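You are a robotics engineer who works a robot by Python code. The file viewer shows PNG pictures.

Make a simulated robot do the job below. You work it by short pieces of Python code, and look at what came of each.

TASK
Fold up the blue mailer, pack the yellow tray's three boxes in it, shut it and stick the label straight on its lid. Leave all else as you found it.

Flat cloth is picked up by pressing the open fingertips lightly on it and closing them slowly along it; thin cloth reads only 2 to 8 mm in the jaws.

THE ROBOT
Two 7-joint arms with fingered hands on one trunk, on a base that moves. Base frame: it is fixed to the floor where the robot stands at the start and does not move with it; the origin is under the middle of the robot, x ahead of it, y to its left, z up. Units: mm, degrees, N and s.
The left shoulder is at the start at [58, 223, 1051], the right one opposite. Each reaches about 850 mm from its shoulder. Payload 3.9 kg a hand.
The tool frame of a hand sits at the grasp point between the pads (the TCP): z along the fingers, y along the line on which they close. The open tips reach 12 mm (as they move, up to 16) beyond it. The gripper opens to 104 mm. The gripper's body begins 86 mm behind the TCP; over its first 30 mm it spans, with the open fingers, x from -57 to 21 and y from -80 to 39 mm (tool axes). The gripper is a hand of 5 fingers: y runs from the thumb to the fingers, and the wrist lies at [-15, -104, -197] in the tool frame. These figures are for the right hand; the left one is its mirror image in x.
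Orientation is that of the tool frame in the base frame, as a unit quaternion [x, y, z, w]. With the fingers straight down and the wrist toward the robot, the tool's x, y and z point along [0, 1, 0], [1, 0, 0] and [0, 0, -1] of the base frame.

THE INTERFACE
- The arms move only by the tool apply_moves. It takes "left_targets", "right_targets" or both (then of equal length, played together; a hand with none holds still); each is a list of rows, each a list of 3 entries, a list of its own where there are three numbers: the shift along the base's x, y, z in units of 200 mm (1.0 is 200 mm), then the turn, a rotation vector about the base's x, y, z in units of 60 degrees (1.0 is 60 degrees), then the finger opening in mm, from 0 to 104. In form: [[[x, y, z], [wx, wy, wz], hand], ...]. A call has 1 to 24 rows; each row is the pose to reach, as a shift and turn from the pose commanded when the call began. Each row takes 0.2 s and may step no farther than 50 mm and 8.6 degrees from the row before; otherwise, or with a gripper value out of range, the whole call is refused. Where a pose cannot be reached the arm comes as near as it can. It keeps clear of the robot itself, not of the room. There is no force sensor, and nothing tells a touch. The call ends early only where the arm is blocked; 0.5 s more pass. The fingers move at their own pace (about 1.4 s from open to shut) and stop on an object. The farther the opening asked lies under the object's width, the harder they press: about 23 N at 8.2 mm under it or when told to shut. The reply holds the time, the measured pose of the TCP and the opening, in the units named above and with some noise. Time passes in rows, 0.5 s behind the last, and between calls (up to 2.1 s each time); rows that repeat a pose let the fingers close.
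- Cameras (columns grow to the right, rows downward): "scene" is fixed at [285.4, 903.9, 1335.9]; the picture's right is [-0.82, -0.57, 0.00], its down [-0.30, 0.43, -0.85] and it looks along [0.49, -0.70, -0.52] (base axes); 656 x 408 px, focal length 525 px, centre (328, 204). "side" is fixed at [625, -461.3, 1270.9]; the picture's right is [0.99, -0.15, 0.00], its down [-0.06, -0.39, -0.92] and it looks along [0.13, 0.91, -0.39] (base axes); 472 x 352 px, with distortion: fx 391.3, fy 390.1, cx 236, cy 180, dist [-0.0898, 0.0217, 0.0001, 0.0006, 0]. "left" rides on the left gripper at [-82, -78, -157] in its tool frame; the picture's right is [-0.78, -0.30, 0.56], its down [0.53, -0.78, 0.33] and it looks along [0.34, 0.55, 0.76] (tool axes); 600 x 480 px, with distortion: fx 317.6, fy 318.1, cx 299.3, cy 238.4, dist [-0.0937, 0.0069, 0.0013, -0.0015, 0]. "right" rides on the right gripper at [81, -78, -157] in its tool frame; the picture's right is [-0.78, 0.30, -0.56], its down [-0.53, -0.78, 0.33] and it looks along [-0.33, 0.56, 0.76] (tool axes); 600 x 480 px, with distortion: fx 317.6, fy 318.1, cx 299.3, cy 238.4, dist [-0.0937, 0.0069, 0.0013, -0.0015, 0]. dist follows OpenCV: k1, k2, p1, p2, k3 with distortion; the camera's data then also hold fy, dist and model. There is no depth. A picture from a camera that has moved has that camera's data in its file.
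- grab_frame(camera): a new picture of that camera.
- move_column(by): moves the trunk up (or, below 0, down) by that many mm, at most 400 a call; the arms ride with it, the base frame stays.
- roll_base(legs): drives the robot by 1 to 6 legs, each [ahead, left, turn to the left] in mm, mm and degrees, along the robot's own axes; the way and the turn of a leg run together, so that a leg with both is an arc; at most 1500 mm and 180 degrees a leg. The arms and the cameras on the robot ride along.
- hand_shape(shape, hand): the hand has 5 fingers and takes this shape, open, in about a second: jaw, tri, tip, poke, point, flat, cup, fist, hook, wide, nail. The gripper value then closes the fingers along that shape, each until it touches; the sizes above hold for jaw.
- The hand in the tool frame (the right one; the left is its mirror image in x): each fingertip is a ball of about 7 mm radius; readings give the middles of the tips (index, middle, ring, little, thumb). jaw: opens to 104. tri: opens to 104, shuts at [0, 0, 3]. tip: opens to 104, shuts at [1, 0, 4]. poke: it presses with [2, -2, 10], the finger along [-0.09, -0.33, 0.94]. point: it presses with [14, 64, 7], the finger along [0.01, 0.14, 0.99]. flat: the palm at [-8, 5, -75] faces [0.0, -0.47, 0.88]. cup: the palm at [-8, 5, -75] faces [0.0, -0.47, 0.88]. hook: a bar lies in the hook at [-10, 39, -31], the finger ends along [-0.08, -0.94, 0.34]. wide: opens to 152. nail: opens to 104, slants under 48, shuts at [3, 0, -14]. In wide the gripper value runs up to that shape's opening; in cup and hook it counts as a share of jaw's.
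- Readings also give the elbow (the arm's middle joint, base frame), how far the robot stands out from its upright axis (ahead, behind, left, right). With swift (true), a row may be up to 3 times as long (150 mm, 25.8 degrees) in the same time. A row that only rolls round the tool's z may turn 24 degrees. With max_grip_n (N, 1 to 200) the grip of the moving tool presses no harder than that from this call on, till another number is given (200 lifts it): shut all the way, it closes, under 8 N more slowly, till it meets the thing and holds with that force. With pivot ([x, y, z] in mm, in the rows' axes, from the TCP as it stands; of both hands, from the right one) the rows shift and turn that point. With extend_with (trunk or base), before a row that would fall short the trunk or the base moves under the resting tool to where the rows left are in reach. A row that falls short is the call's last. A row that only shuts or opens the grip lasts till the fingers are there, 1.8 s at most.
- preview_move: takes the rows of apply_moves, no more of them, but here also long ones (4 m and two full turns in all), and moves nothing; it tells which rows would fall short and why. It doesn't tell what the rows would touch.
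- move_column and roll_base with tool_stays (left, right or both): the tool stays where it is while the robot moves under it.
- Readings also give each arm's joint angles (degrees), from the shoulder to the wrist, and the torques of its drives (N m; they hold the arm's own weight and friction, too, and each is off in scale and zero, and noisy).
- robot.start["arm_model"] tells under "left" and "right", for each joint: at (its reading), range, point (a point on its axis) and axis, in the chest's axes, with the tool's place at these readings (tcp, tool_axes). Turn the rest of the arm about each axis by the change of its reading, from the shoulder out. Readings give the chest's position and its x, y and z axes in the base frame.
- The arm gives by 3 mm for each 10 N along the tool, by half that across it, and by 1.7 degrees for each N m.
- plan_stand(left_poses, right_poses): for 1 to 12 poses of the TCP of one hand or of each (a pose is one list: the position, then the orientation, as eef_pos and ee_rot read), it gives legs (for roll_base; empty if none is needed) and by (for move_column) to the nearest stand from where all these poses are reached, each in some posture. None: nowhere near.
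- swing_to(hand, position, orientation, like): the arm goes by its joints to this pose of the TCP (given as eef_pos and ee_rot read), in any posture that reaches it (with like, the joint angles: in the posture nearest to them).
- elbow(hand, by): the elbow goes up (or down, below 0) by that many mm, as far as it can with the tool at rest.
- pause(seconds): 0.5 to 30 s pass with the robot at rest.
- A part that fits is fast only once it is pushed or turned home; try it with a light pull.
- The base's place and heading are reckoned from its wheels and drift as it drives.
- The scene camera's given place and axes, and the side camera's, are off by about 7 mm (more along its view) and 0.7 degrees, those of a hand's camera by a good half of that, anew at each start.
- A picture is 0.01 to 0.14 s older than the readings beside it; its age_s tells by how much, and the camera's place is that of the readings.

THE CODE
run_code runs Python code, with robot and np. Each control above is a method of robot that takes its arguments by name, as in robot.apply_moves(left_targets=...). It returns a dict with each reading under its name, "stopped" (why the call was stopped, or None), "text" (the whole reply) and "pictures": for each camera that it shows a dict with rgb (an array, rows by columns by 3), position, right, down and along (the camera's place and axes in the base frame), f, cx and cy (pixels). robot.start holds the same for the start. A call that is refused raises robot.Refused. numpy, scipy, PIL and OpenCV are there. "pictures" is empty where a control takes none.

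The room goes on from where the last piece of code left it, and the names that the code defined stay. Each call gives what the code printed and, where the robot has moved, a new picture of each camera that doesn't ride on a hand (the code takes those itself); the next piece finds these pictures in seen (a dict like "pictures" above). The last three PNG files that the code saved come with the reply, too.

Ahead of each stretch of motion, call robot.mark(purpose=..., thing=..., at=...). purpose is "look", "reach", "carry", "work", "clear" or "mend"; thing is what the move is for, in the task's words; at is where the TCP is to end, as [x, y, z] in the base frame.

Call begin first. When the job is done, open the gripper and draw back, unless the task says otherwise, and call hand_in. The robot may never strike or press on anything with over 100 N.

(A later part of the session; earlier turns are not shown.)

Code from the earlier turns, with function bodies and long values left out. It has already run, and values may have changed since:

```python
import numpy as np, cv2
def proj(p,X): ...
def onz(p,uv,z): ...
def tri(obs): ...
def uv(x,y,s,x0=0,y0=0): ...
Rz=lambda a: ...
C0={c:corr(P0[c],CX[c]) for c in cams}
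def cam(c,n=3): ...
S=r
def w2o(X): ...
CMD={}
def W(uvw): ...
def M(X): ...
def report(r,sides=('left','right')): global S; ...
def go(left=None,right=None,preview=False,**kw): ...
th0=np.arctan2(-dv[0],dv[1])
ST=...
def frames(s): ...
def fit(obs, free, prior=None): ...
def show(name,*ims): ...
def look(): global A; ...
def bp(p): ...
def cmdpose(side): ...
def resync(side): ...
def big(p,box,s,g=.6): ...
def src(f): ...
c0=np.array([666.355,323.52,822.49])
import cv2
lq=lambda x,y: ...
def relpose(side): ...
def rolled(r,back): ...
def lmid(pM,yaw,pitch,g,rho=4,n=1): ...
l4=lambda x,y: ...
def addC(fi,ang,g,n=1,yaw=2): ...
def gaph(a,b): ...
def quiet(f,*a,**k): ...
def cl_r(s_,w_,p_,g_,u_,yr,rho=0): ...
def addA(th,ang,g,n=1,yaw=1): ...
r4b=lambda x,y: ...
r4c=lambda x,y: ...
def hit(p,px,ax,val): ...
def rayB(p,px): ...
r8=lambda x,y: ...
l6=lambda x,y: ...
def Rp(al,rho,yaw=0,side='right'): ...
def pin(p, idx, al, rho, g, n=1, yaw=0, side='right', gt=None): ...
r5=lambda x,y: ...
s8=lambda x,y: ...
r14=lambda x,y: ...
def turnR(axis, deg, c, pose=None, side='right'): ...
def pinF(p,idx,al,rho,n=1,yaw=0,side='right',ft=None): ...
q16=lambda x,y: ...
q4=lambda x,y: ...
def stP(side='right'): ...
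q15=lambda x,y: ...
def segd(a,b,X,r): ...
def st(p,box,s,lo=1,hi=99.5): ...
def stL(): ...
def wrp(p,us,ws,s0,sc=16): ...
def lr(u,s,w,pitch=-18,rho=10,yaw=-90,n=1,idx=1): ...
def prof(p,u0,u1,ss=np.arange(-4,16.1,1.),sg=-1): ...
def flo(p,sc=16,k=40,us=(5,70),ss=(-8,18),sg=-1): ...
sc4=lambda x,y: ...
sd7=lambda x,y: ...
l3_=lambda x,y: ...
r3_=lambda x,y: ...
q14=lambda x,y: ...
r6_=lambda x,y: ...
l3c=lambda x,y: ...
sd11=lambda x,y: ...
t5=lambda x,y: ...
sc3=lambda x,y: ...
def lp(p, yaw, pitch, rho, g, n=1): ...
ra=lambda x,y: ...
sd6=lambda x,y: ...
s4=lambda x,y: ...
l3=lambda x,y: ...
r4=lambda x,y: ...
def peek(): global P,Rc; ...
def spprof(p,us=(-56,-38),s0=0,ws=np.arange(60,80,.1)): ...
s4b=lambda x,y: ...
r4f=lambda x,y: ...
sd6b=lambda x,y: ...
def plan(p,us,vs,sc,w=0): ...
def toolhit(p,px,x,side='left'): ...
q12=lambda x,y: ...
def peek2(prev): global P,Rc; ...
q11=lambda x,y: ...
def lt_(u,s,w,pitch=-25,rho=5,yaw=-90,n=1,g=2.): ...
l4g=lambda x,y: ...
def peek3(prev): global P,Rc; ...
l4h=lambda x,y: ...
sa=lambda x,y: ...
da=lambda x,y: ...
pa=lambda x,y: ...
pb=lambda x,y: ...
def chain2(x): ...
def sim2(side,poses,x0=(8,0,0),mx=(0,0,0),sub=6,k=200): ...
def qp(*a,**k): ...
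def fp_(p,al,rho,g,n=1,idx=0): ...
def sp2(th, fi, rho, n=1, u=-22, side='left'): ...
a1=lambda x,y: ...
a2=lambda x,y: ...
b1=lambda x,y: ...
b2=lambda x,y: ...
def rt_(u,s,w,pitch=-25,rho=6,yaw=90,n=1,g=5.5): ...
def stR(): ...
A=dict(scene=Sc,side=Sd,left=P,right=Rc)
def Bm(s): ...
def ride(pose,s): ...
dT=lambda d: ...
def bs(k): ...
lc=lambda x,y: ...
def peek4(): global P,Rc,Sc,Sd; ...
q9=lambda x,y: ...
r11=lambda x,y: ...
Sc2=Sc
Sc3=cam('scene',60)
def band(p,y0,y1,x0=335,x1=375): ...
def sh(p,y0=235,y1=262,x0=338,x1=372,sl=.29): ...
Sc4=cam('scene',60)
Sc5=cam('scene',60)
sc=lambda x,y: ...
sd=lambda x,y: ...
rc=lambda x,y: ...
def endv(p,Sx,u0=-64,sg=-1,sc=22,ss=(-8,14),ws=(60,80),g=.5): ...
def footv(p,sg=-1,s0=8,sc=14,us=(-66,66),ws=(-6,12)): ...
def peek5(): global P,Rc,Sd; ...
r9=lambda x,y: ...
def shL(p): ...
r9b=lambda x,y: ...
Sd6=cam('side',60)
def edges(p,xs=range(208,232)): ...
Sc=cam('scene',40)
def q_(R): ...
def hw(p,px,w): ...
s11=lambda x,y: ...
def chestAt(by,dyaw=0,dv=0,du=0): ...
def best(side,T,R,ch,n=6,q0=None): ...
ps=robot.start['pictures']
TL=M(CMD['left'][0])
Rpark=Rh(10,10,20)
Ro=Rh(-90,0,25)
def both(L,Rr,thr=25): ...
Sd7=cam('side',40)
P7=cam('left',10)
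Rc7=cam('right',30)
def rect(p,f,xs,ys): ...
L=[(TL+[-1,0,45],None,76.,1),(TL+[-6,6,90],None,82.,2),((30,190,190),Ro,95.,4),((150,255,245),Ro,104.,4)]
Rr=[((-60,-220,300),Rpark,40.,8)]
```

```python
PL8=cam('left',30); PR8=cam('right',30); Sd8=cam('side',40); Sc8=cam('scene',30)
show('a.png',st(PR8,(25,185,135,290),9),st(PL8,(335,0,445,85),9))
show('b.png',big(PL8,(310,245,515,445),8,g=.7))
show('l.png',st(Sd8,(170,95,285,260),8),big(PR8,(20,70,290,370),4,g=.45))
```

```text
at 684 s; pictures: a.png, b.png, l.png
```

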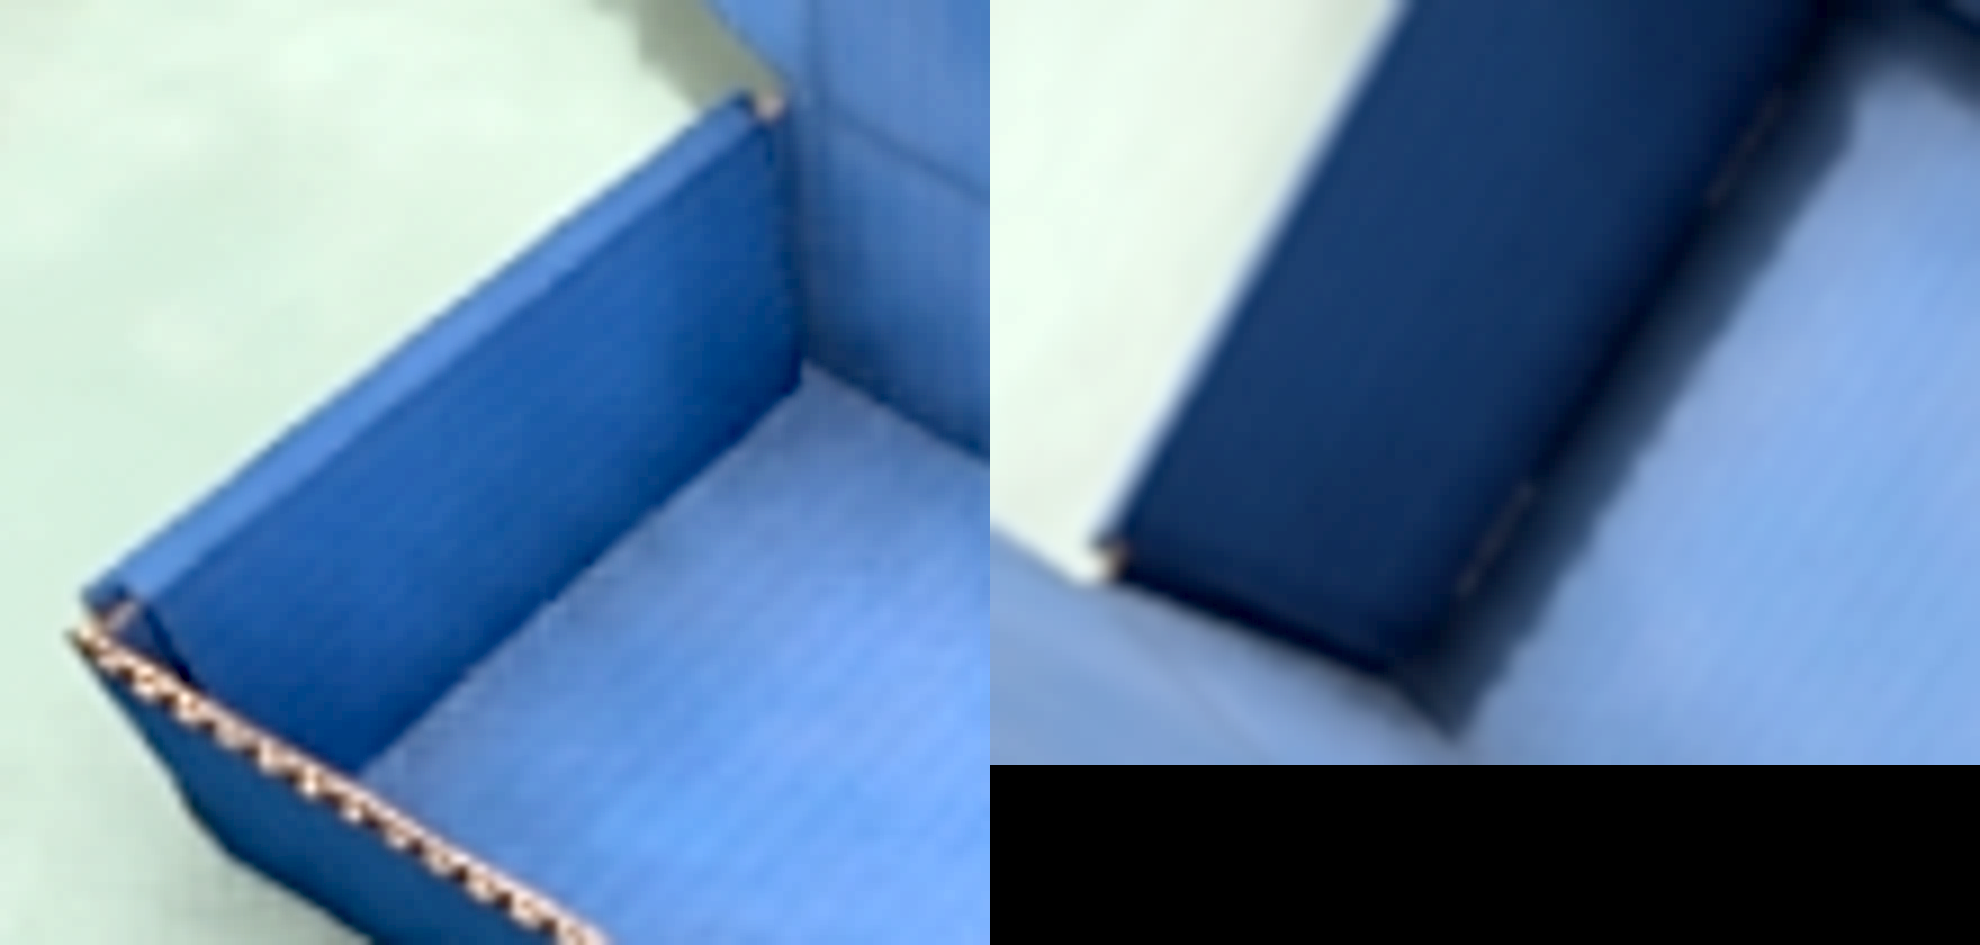

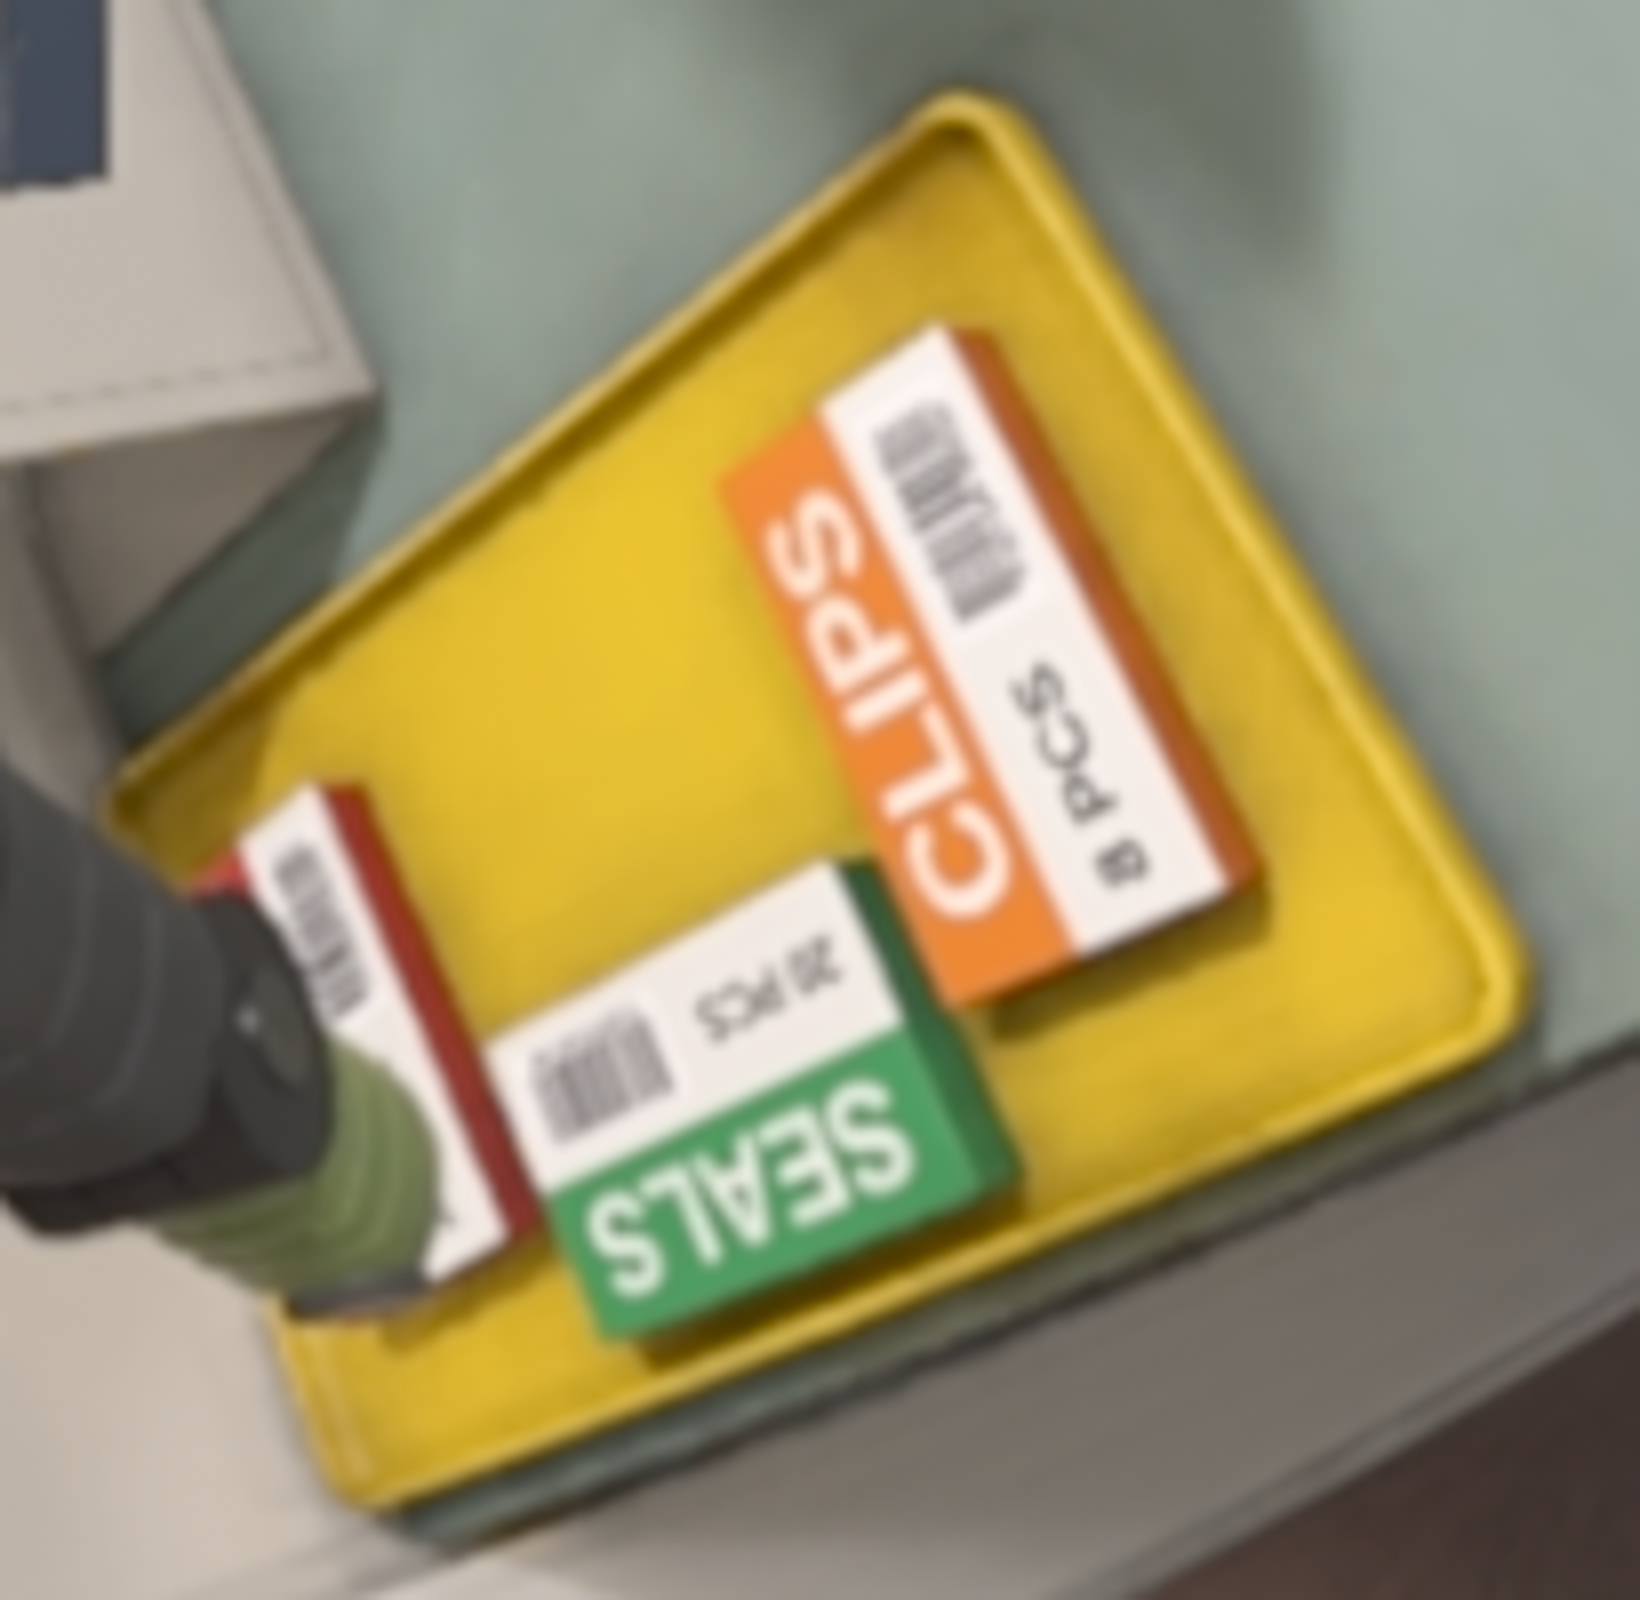

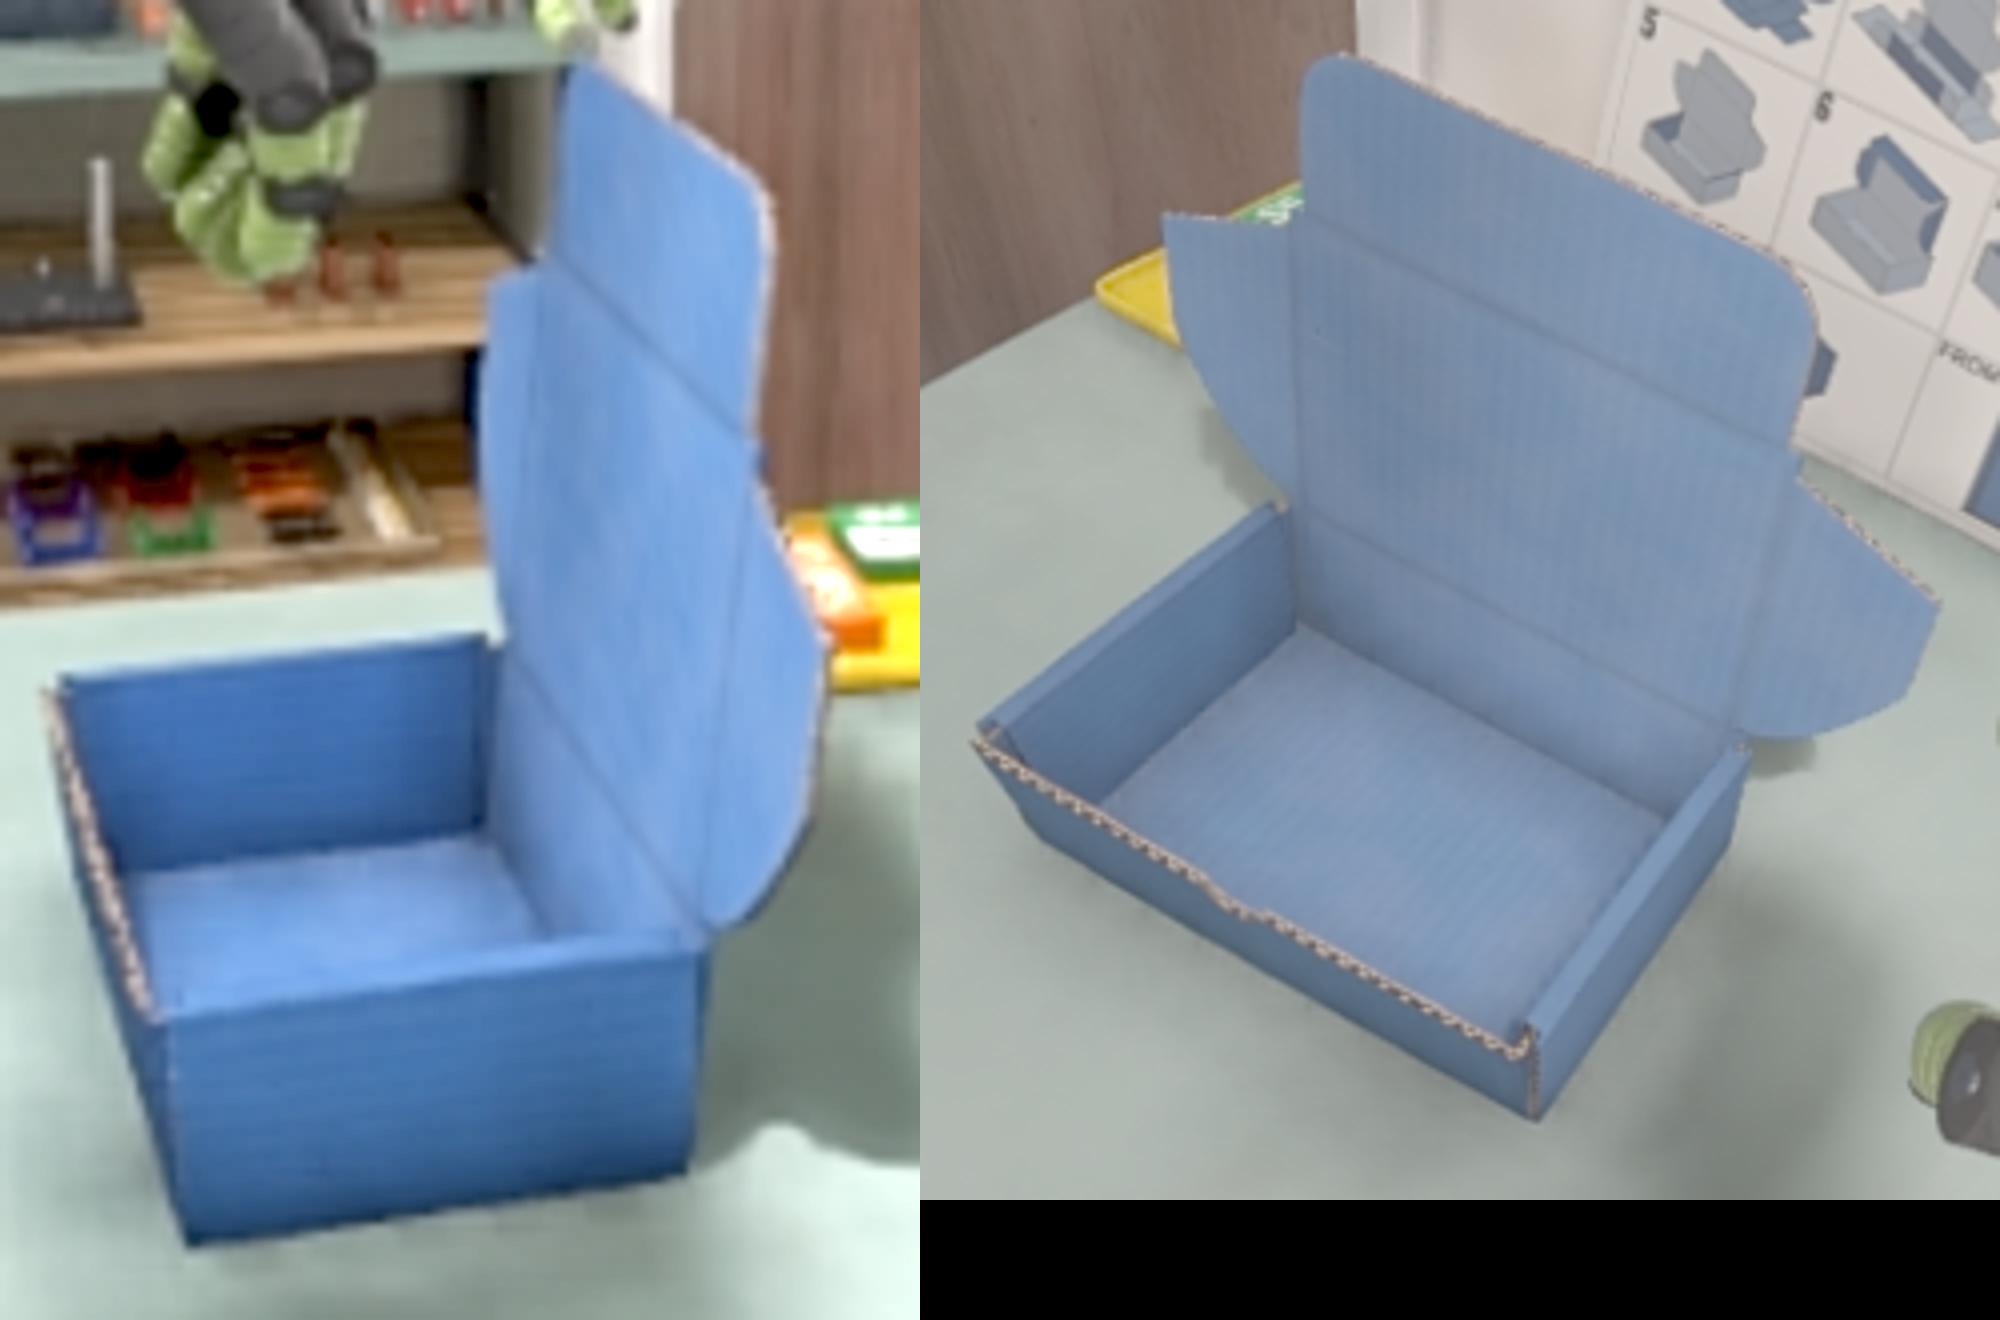

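```python
sd=lambda x,y:uv(x,y,8,170,95); rc=lambda x,y:uv(x-920,y,4,20,70)
obs=[(Sd8,sd(188,1246),'outR',(-68,-107,-2)),(Sd8,sd(688,1170),'outR',(68,-107,-2)),(Sd8,sd(150,1018),'front',(-134,-104.5)),(Sd8,sd(48,690),'front',(-134,104.5)),(Sd8,sd(492,283),'dustL',(236,155.3)),(Sd8,sd(824,632),'dustR',(236,-155.3)),
(PR8,rc(1537,1122),'outR',(-68,-107,-2)),(PR8,rc(1040,840),'base',(-68,107,-2)),(PR8,rc(1163,213),'dustL',(236,155.3)),(PR8,rc(1940,600),'dustR',(236,-155.3)),(PR8,rc(975,742),'front',(-134,104.5)),(PR8,rc(1522,1052),'front',(-134,-104.5)),
(A['scene'],a1(466,157),'dustR',(236,-155.3)),(A['left'],b1(874,90),'base',(-68,107,-2)),(A['left'],b1(728,247),'base',(68,107,-2)),(A['left'],b1(590,254),'dustL',(236,155.3))]
fit(obs,['u','v','yaw','front','back','lid']); yB=ST['yaw']
def rect(p,f,xs,ys):
    xx,yy=np.meshgrid(xs,ys); Xb=f(xx.ravel(),yy.ravel()); B=frames(ST)['base']; Xm=Xb@B[:3,:3].T+B[:3,3]; px=proj(p,Xm@Rz(th0).T+c0)
    return cv2.remap(p['rgb'].astype(np.float32),px[:,0].reshape(xx.shape).astype(np.float32),px[:,1].reshape(xx.shape).astype(np.float32),cv2.INTER_CUBIC)
def nrm(a,g=.7): 
    l,h=np.percentile(a,1),np.percentile(a,99.5); return (np.clip((a-l)/(h-l),0,1)**g*255).astype(np.uint8)
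PR9=cam('right',60); PL9=cam('left',60); Sd9=cam('side',80)
xs=np.arange(-70,70,1/13); ys=np.arange(14,-12,-1/13)
ims=[nrm(rect(PR9,lambda x,y:np.c_[x,np.full_like(x,99.5),y],xs,ys)),nrm(rect(Sd9,lambda x,y:np.c_[x,np.full_like(x,99.5),y],xs,ys)),nrm(rect(PL9,lambda x,y:np.c_[x,np.full_like(x,-99.5),y],xs,ys),.4)]
show('a.png',np.vstack([np.pad(i,((0,8),(0,0),(0,0))) for i in ims]))
```

```text
{'u': 32.9, 'v': -3.0, 'yaw': 1.2, 'front': 85.4, 'back': 85.3, 'lid': -0.0} res [[-0.3, -0.1], [1.2, 0.2], [-0.2, -0.5], [-0.1, -0.4], [0.6, 0.0], [0.8, 1.9], [0.4, -0.1], [0.0, -0.7], [0.9, 0.3], [0.1, 1.5], [0.7, -0.2], [-1.2, -0.0], [-0.7, 0.1], [-0.1, -1.3], [1.9, 2.3], [0.6, -0.5]]
at 684 s; pictures: a.png
```

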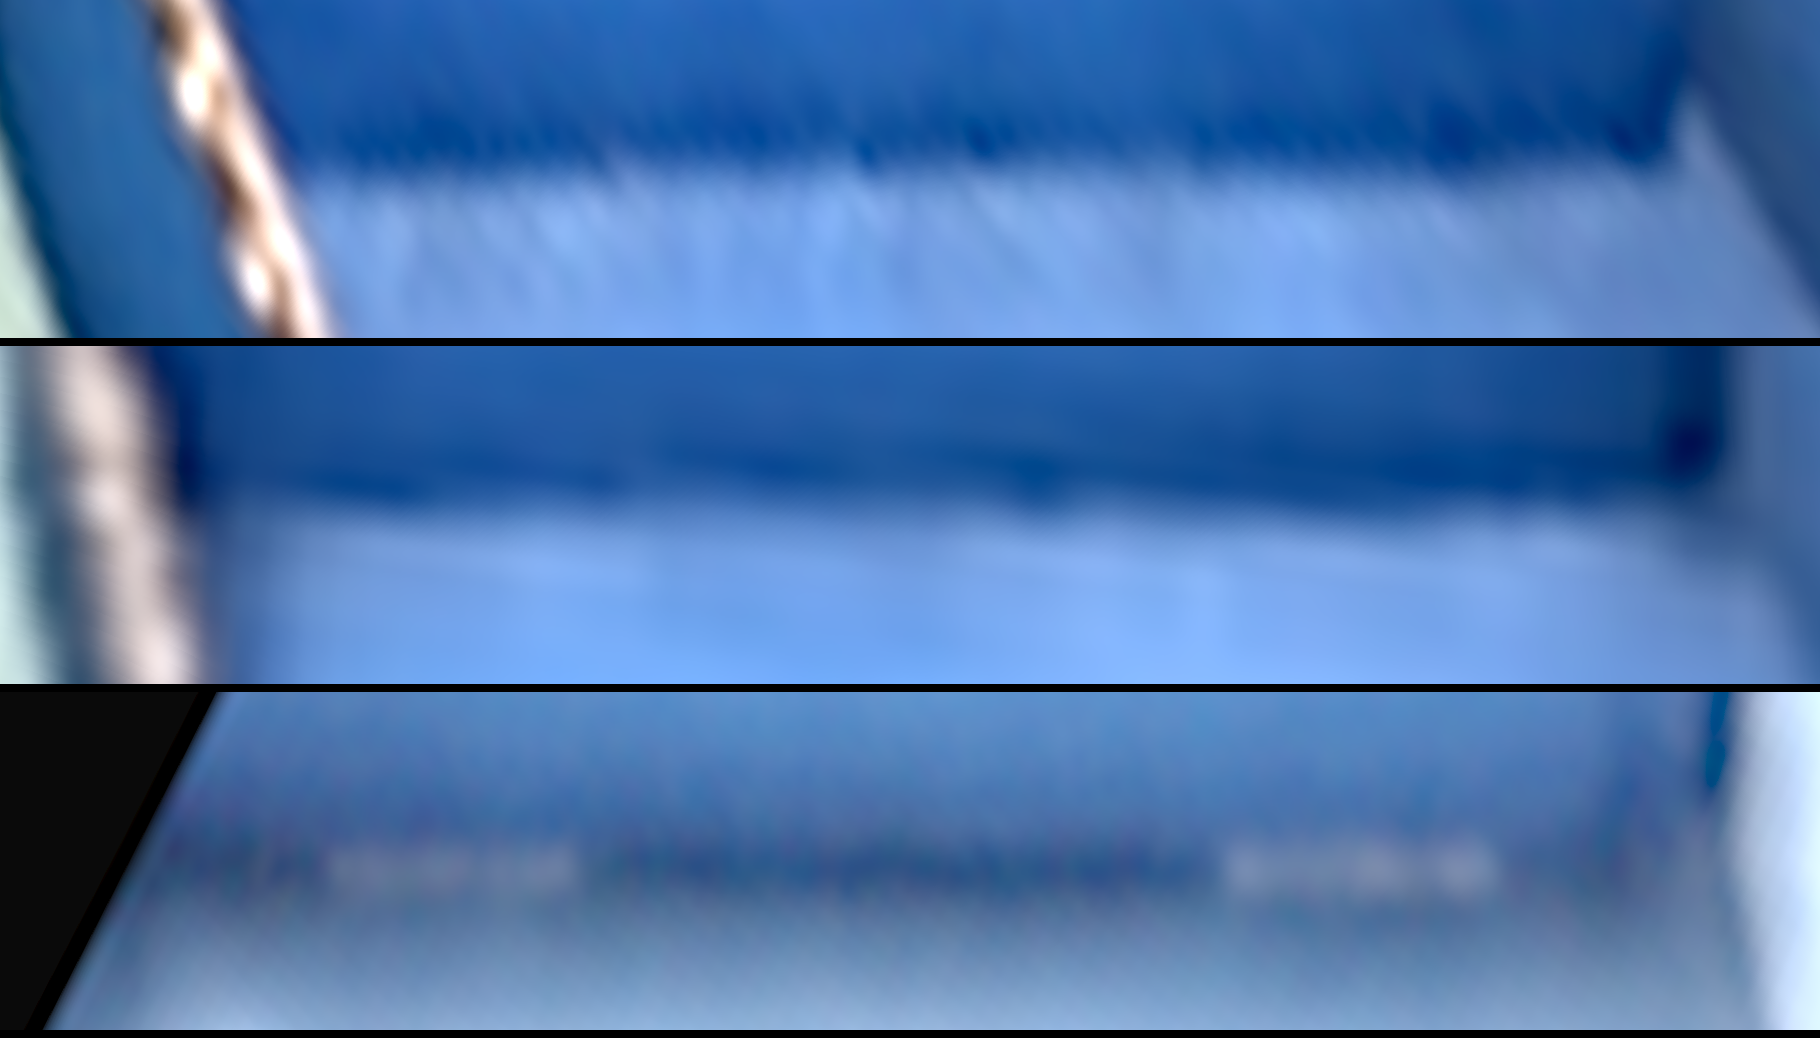

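```python
show('a.png',big(ps['right'],(200,135,250,210),14,g=.8),big(ps['scene'],(210,335,290,375),14,g=.8))
row=[st(p,(322,188,352,213),16) for p in (Sc2,Sc3,Sc4,Sc5)]
show('b.png',*row)
names=[k for k,v in globals().items() if isinstance(v,dict) and 'rgb' in v]
print(names)
```

```text
['P', 'P0', 'p', 'A2', 'Lc', 'Rc', 'Sd', 'Sc', 'R1', 'P40', 'R40', 'R2', 'Rb', 'Sd0', 'Rc0', 'Rq', 'As', 'Ar', 'Al', 'Rc1', 'Sd1', 'P0_', 'P1', 'Pa', 'Pb', 'Pq0', 'Pq1', 'Rq1', 'Pq', 'R0_', 'pr', 'R1_', 'P2', 'P3', 'P4', 'P5', 'R3', 'R4', 'R3_', 'R4_', 'R5_', 'R6_', 'R7_', 'R2p', 'Sc2', 'R3p', 'Sc3', 'R4p', 'Sc4', 'R5p', 'Sc5', 'Q0_', 'Q1_', 'Q2_', 'Q3_', 'Q4_', 'Sd4', 'Q5_', 'Sd5', 'Rc5', 'Sd6', 'Rc6', 'P6', 'pl_', 'Sd7', 'P7', 'Rc7', 'PL8', 'PR8', 'Sd8', 'Sc8', 'PR9', 'PL9', 'Sd9']
at 684 s; pictures: a.png, b.png
```

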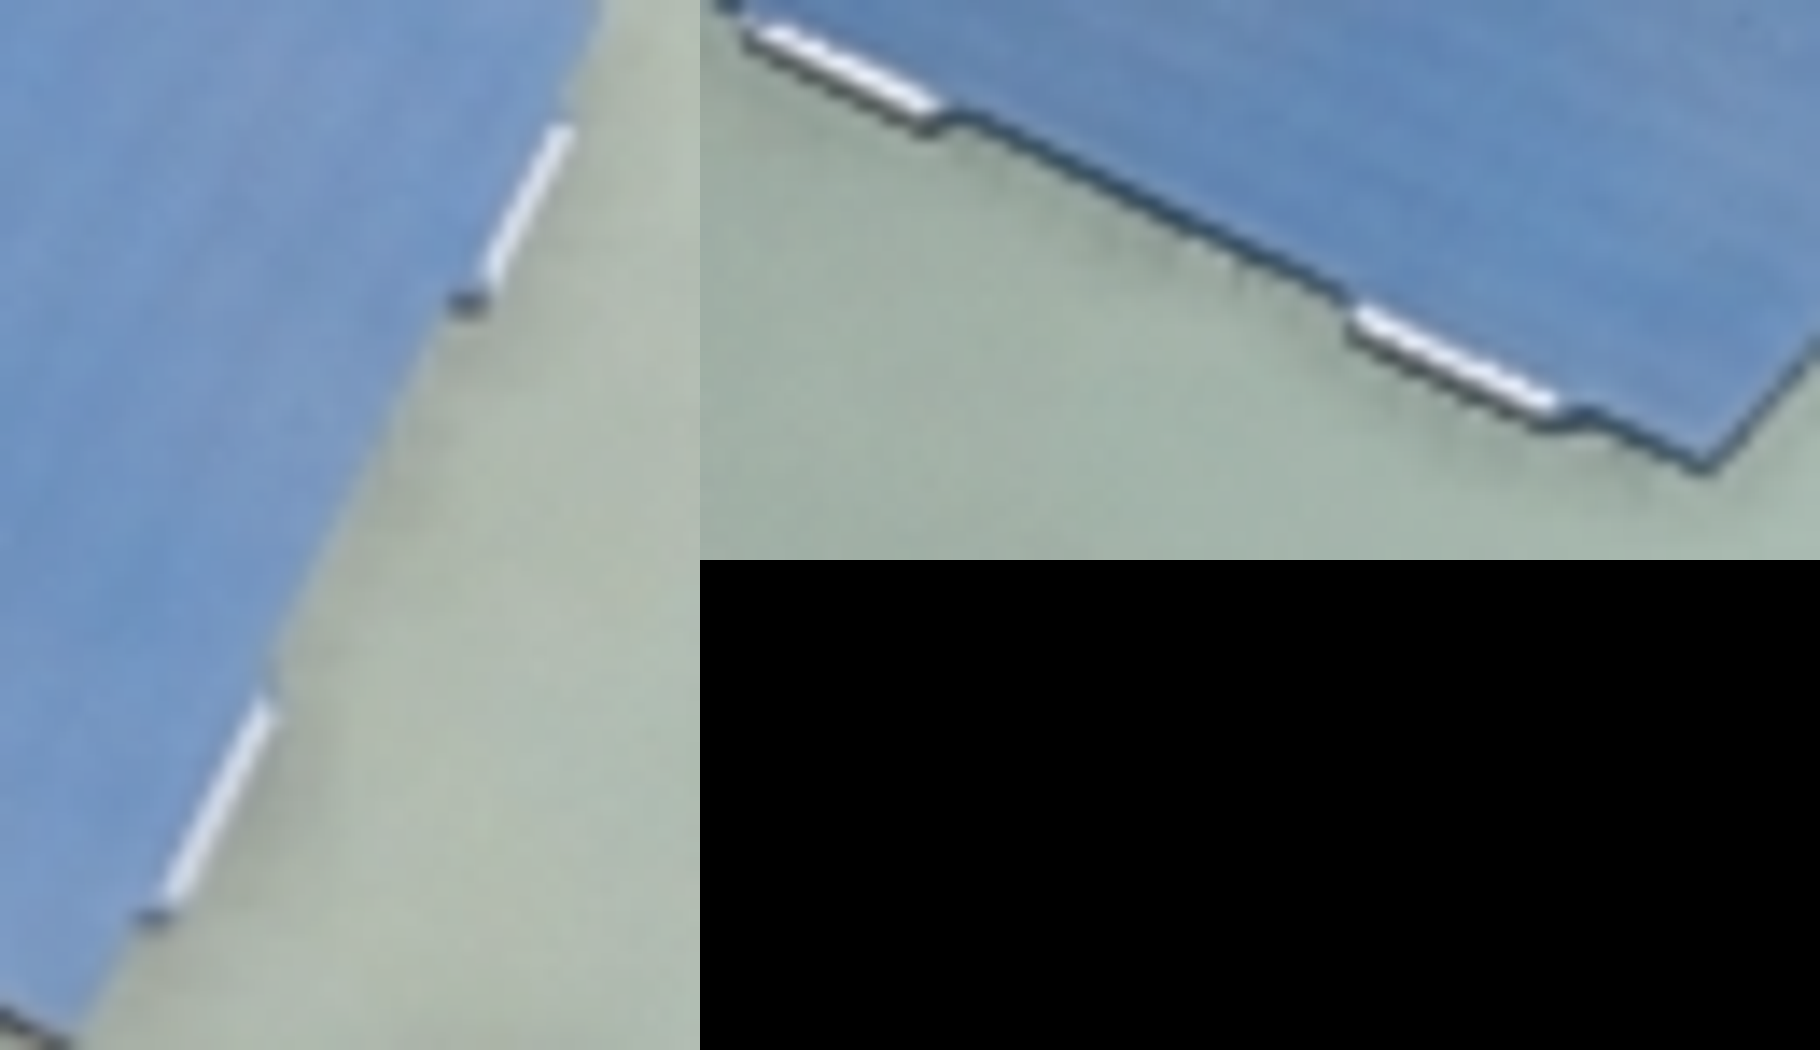

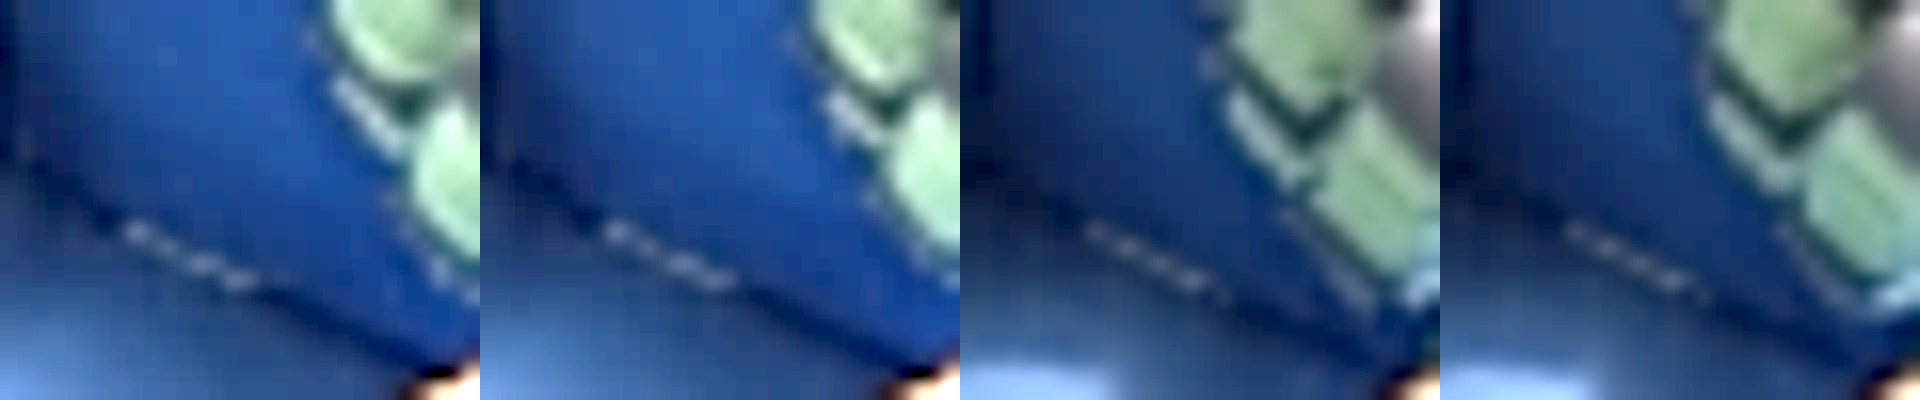

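```python
l8=lambda x,y:uv(x,y,8,310,245)
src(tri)
pairs={'or FL':((980,1088),(1228,888)),'or FR':((1553,712),(942,322)),'or BR':((1305,578),(718,476)),'or BL':((730,930),(955,1008)),
'or FL foot':((992,1140),(1268,868)),'or FR foot':((1562,770),(992,335)),
'gr FL':((517,1010),(975,1192)),'gr FR':((872,790),(835,857)),'gr BR':((462,563),(487,1043)),'gr BL':((122,775),(605,1345)),'gr FL foot':((535,1070),(1025,1168)),
'rd FL':((205,662),(510,1243)),'rd FR':((752,322),(318,783)),'rd FR foot':((768,395),(362,790)),
'tray FL':((925,1335),(1497,1010)),'tray FR':((1800,668),(958,105)),'tray BR':((620,148),(120,785)),'board':((1300,303),(378,398))}
TP={}
for k,(a,b) in pairs.items():
    X=tri([(Sc,s11(*a)),(PL8,l8(*b))]); TP[k]=M(X[0]); print(k,M(X[0]).round(1),np.round(X[1],1))
```

```text
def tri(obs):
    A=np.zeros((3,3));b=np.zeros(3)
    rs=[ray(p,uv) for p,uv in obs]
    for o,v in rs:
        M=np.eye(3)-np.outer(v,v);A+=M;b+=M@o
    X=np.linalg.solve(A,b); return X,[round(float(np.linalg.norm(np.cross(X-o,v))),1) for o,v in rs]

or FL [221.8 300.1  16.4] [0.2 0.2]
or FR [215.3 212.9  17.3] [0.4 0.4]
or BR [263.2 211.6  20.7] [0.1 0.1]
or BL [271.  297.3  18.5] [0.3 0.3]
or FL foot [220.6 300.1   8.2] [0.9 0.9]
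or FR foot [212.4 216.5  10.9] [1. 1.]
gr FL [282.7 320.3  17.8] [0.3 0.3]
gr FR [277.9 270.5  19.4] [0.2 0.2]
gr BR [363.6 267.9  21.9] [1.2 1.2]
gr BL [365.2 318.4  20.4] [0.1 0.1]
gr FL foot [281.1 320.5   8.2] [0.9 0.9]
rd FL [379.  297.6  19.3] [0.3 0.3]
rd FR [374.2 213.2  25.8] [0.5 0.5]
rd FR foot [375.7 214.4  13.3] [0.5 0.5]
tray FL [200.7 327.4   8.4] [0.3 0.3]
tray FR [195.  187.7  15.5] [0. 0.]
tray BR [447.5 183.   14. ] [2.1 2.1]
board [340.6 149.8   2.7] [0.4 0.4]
at 684 s; pictures: none, as the robot has not moved
```

```python
show('a.png',big(ps['left'],(320,150,600,380),4,g=.7),big(PR9,(0,340,200,480),4,g=.5))
show('b.png',big(ps['scene'],(330,200,560,408),5,g=.7))
```

```text
at 684 s; pictures: a.png, b.png
```

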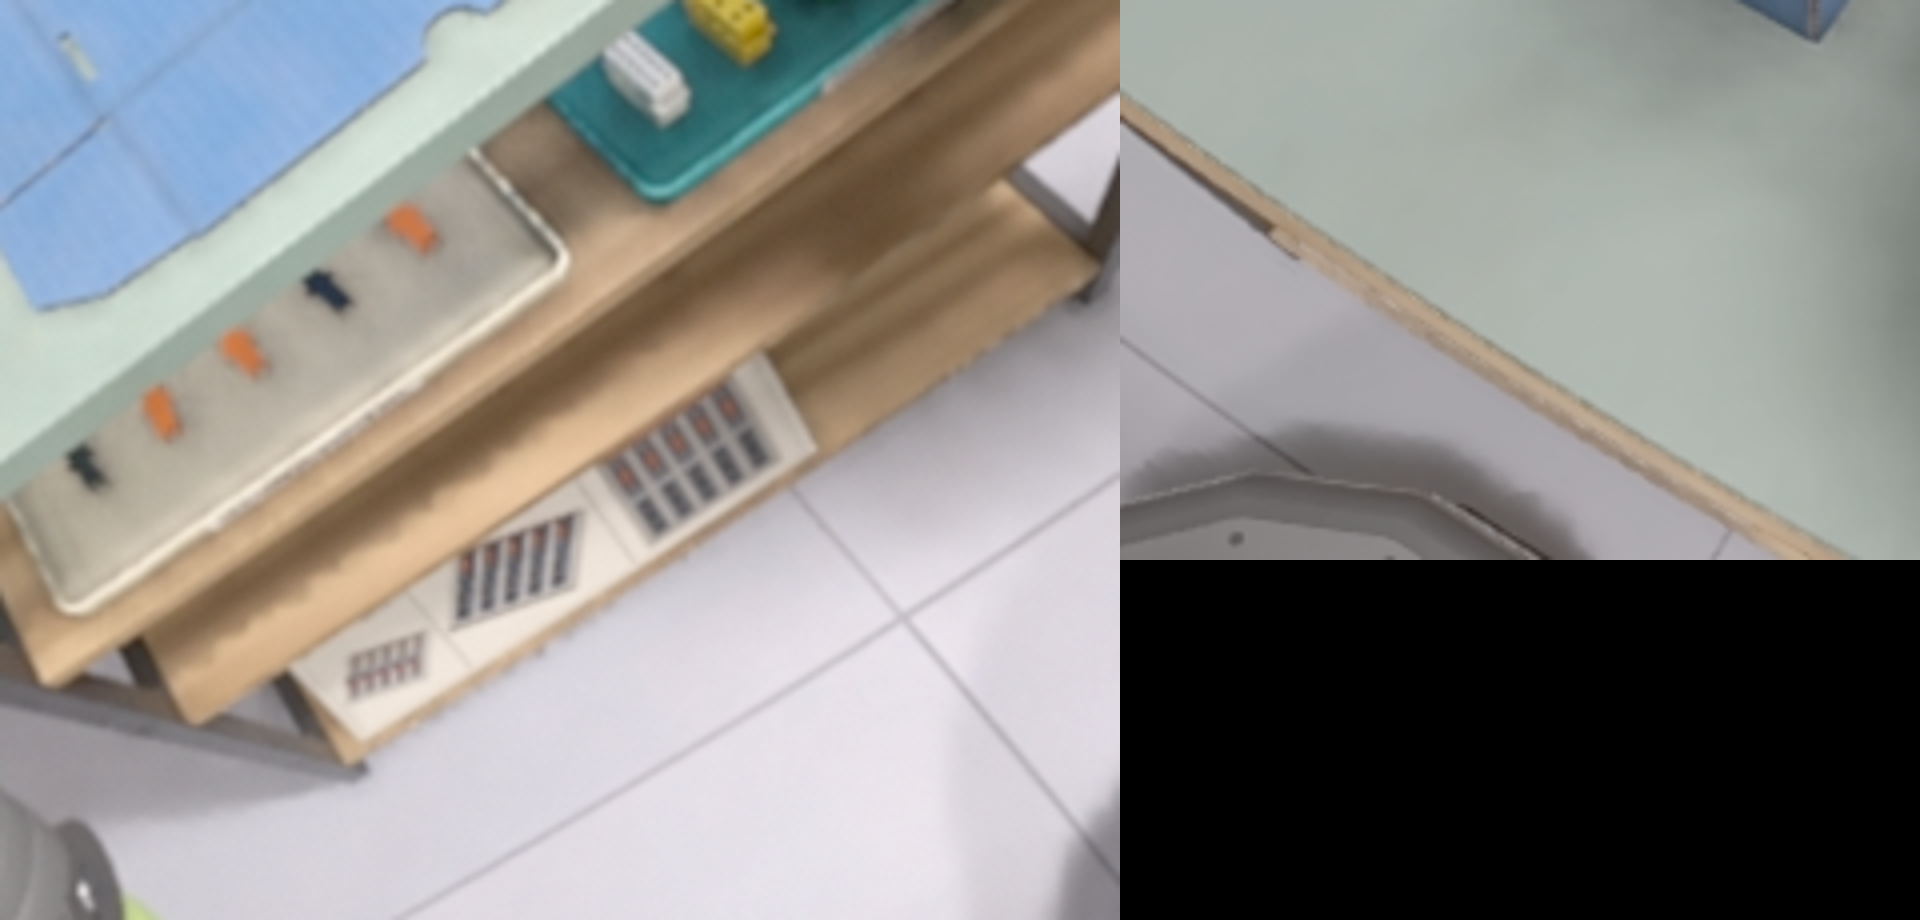

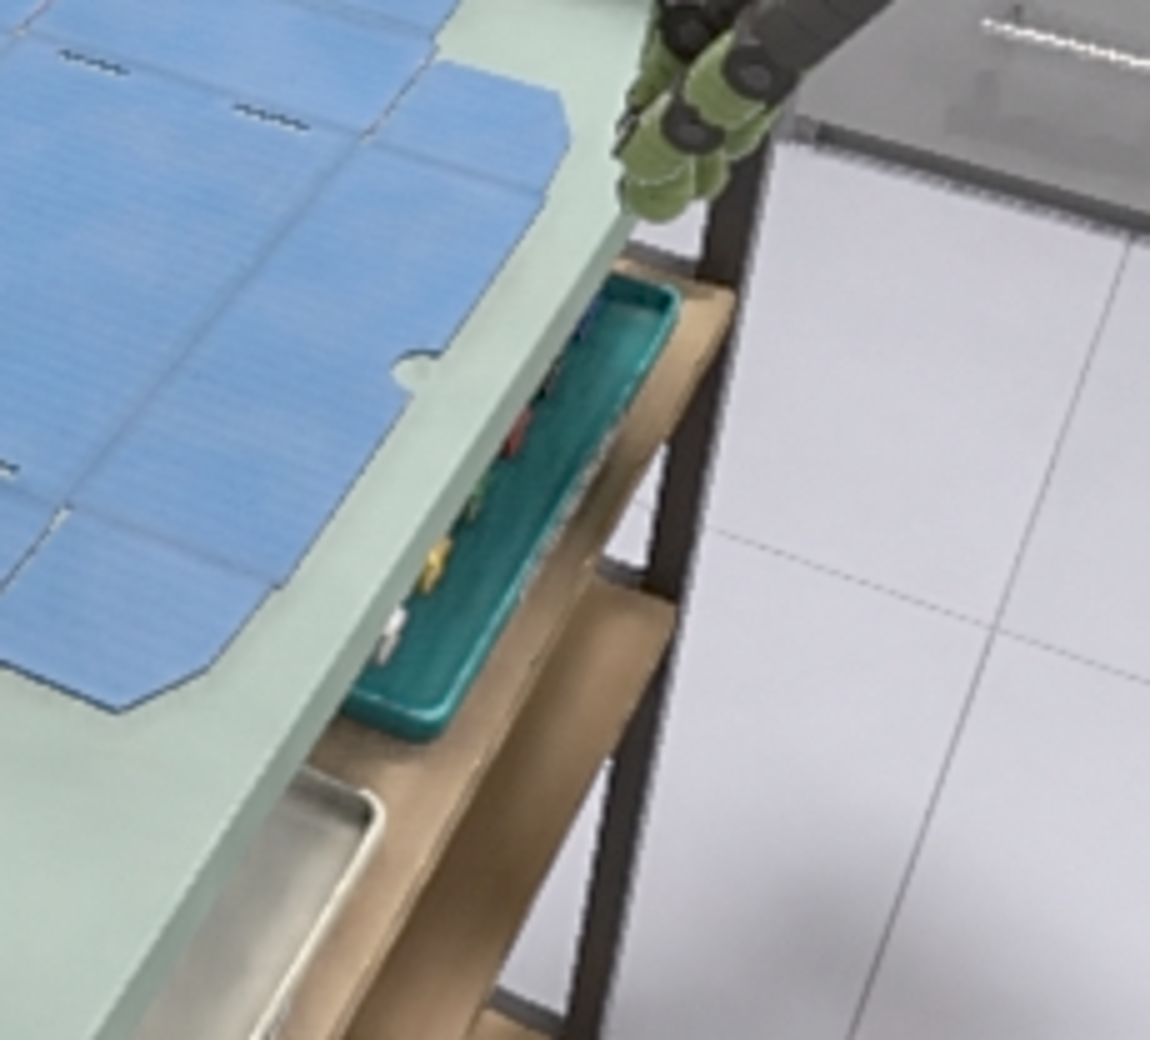

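```python
print(M(w2o(onz(C0['left'],uv(365,772,4,320,150),0))).round(),M(w2o(onz(C0['left'],uv(1085,305,4,320,150),0))).round())
for z in (150,250): print(z,[M(onz(PR9,uv(x-1120,y,4,0,340),z)).round().tolist() for x,y in ((1255,475),(1430,492),(1540,555))])
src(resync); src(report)
def leg_for(du,dv,dyaw):
    hd=np.radians(S['robot x, y, heading'][2]); d=Rz(-hd)@Rz(th0)@np.array([du,dv,0.]); t=np.radians(dyaw)
    l=Rz(-t/2)@d*((t/2)/np.sin(t/2) if dyaw else 1); return [float(l[0]),float(l[1]),float(dyaw)]
print(leg_for(25,70,-26))
```

```text
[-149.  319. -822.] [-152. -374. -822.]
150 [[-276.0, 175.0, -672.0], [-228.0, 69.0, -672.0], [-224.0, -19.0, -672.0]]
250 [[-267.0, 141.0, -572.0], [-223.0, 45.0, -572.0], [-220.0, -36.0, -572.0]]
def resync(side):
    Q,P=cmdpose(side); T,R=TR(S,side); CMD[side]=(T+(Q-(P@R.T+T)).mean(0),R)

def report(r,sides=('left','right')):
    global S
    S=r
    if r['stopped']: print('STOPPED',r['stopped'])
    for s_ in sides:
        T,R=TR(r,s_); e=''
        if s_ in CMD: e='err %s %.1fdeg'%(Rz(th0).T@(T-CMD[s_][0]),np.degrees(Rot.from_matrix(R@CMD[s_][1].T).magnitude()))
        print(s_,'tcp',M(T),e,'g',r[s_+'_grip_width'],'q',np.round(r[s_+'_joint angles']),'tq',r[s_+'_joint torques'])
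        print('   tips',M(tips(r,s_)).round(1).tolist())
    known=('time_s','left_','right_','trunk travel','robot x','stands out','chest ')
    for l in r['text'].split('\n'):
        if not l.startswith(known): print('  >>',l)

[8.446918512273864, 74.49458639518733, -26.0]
at 684 s; pictures: none, as the robot has not moved
```

```python
robot.mark(purpose='reach',thing="yellow tray's boxes (step closer)",at=[float(x) for x in CMD['left'][0]])
r=robot.roll_base(legs=[leg_for(25,70,-26)],tool_stays='left'); report(r); print(r['robot x, y, heading'],r['stands out'],r['right_elbow'],r['left_elbow'])
```

```text
left tcp [151.91 247.95 244.91] err [ 1.91 -7.05 -0.09] 1.4deg g 103.7 q [ 80.  85. -62.  98. 108. -64. -61.] tq [9.71, 2.24, 7.68, -0.54, 0.4, 0.94, -0.18]
   tips [[146.7, 190.2, 240.2], [162.4, 189.1, 246.8], [175.5, 188.0, 257.0], [181.1, 193.8, 278.6], [154.3, 308.4, 243.1]]
right tcp [-180.89 -316.87  300.71] err [-120.89  -96.87    0.71] 26.2deg g 39.8 q [ 88.  76. -62. 127.  82. -63.  53.] tq [9.2, 1.03, 5.77, 0.19, -0.43, 0.95, 0.07]
   tips [[-152.8, -319.7, 303.4], [-158.0, -334.4, 298.5], [-162.9, -350.3, 295.7], [-168.6, -367.8, 302.8], [-206.2, -306.5, 292.0]]
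[203.1, 353.1, -21.9] [529.0, 376.0, 607.0, 608.0] [112.6, -183.3, 1174.0] [473.9, 839.7, 1170.2]
at 689 s; pictures: scene, side
```

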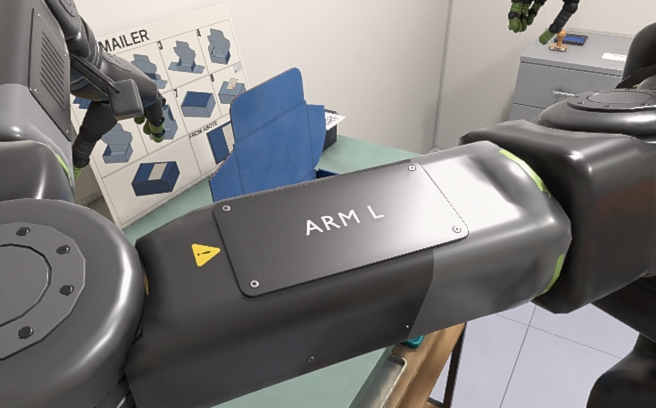

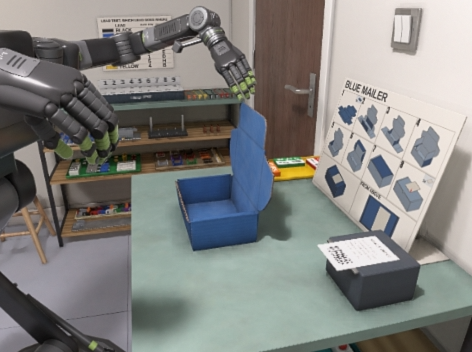

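```python
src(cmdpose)
robot.mark(purpose='reach',thing="yellow tray's orange box",at=[float(x) for x in W((152,248,105))])
r=robot.move_column(by=-140); report(r); print(r['chest position'],r['chest axes'],r['trunk travel left (down, up)'])
resync('left'); resync('right'); print(M(CMD['left'][0]),M(CMD['right'][0]))
PLa=cam('left',20); show('a.png',big(PLa,(0,0,600,480),3,g=.7))
```

```text
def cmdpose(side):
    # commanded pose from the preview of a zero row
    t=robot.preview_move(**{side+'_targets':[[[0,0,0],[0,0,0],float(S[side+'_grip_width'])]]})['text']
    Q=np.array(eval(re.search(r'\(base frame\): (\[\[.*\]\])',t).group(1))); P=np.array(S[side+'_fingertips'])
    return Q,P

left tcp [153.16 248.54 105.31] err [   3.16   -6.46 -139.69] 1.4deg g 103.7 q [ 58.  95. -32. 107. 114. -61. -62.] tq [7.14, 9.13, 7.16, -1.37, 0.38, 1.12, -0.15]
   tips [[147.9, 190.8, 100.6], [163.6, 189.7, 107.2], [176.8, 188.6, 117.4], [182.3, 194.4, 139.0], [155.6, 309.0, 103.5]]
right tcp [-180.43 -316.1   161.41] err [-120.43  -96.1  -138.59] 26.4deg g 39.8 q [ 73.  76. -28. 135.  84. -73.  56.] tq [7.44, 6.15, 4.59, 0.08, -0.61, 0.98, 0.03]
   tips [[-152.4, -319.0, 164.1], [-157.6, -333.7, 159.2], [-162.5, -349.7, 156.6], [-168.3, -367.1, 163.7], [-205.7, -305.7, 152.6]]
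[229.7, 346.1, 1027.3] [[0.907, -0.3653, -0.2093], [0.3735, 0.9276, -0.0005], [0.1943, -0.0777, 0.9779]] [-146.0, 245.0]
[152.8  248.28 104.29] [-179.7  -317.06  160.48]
at 691 s; pictures: scene, side, a.png
```

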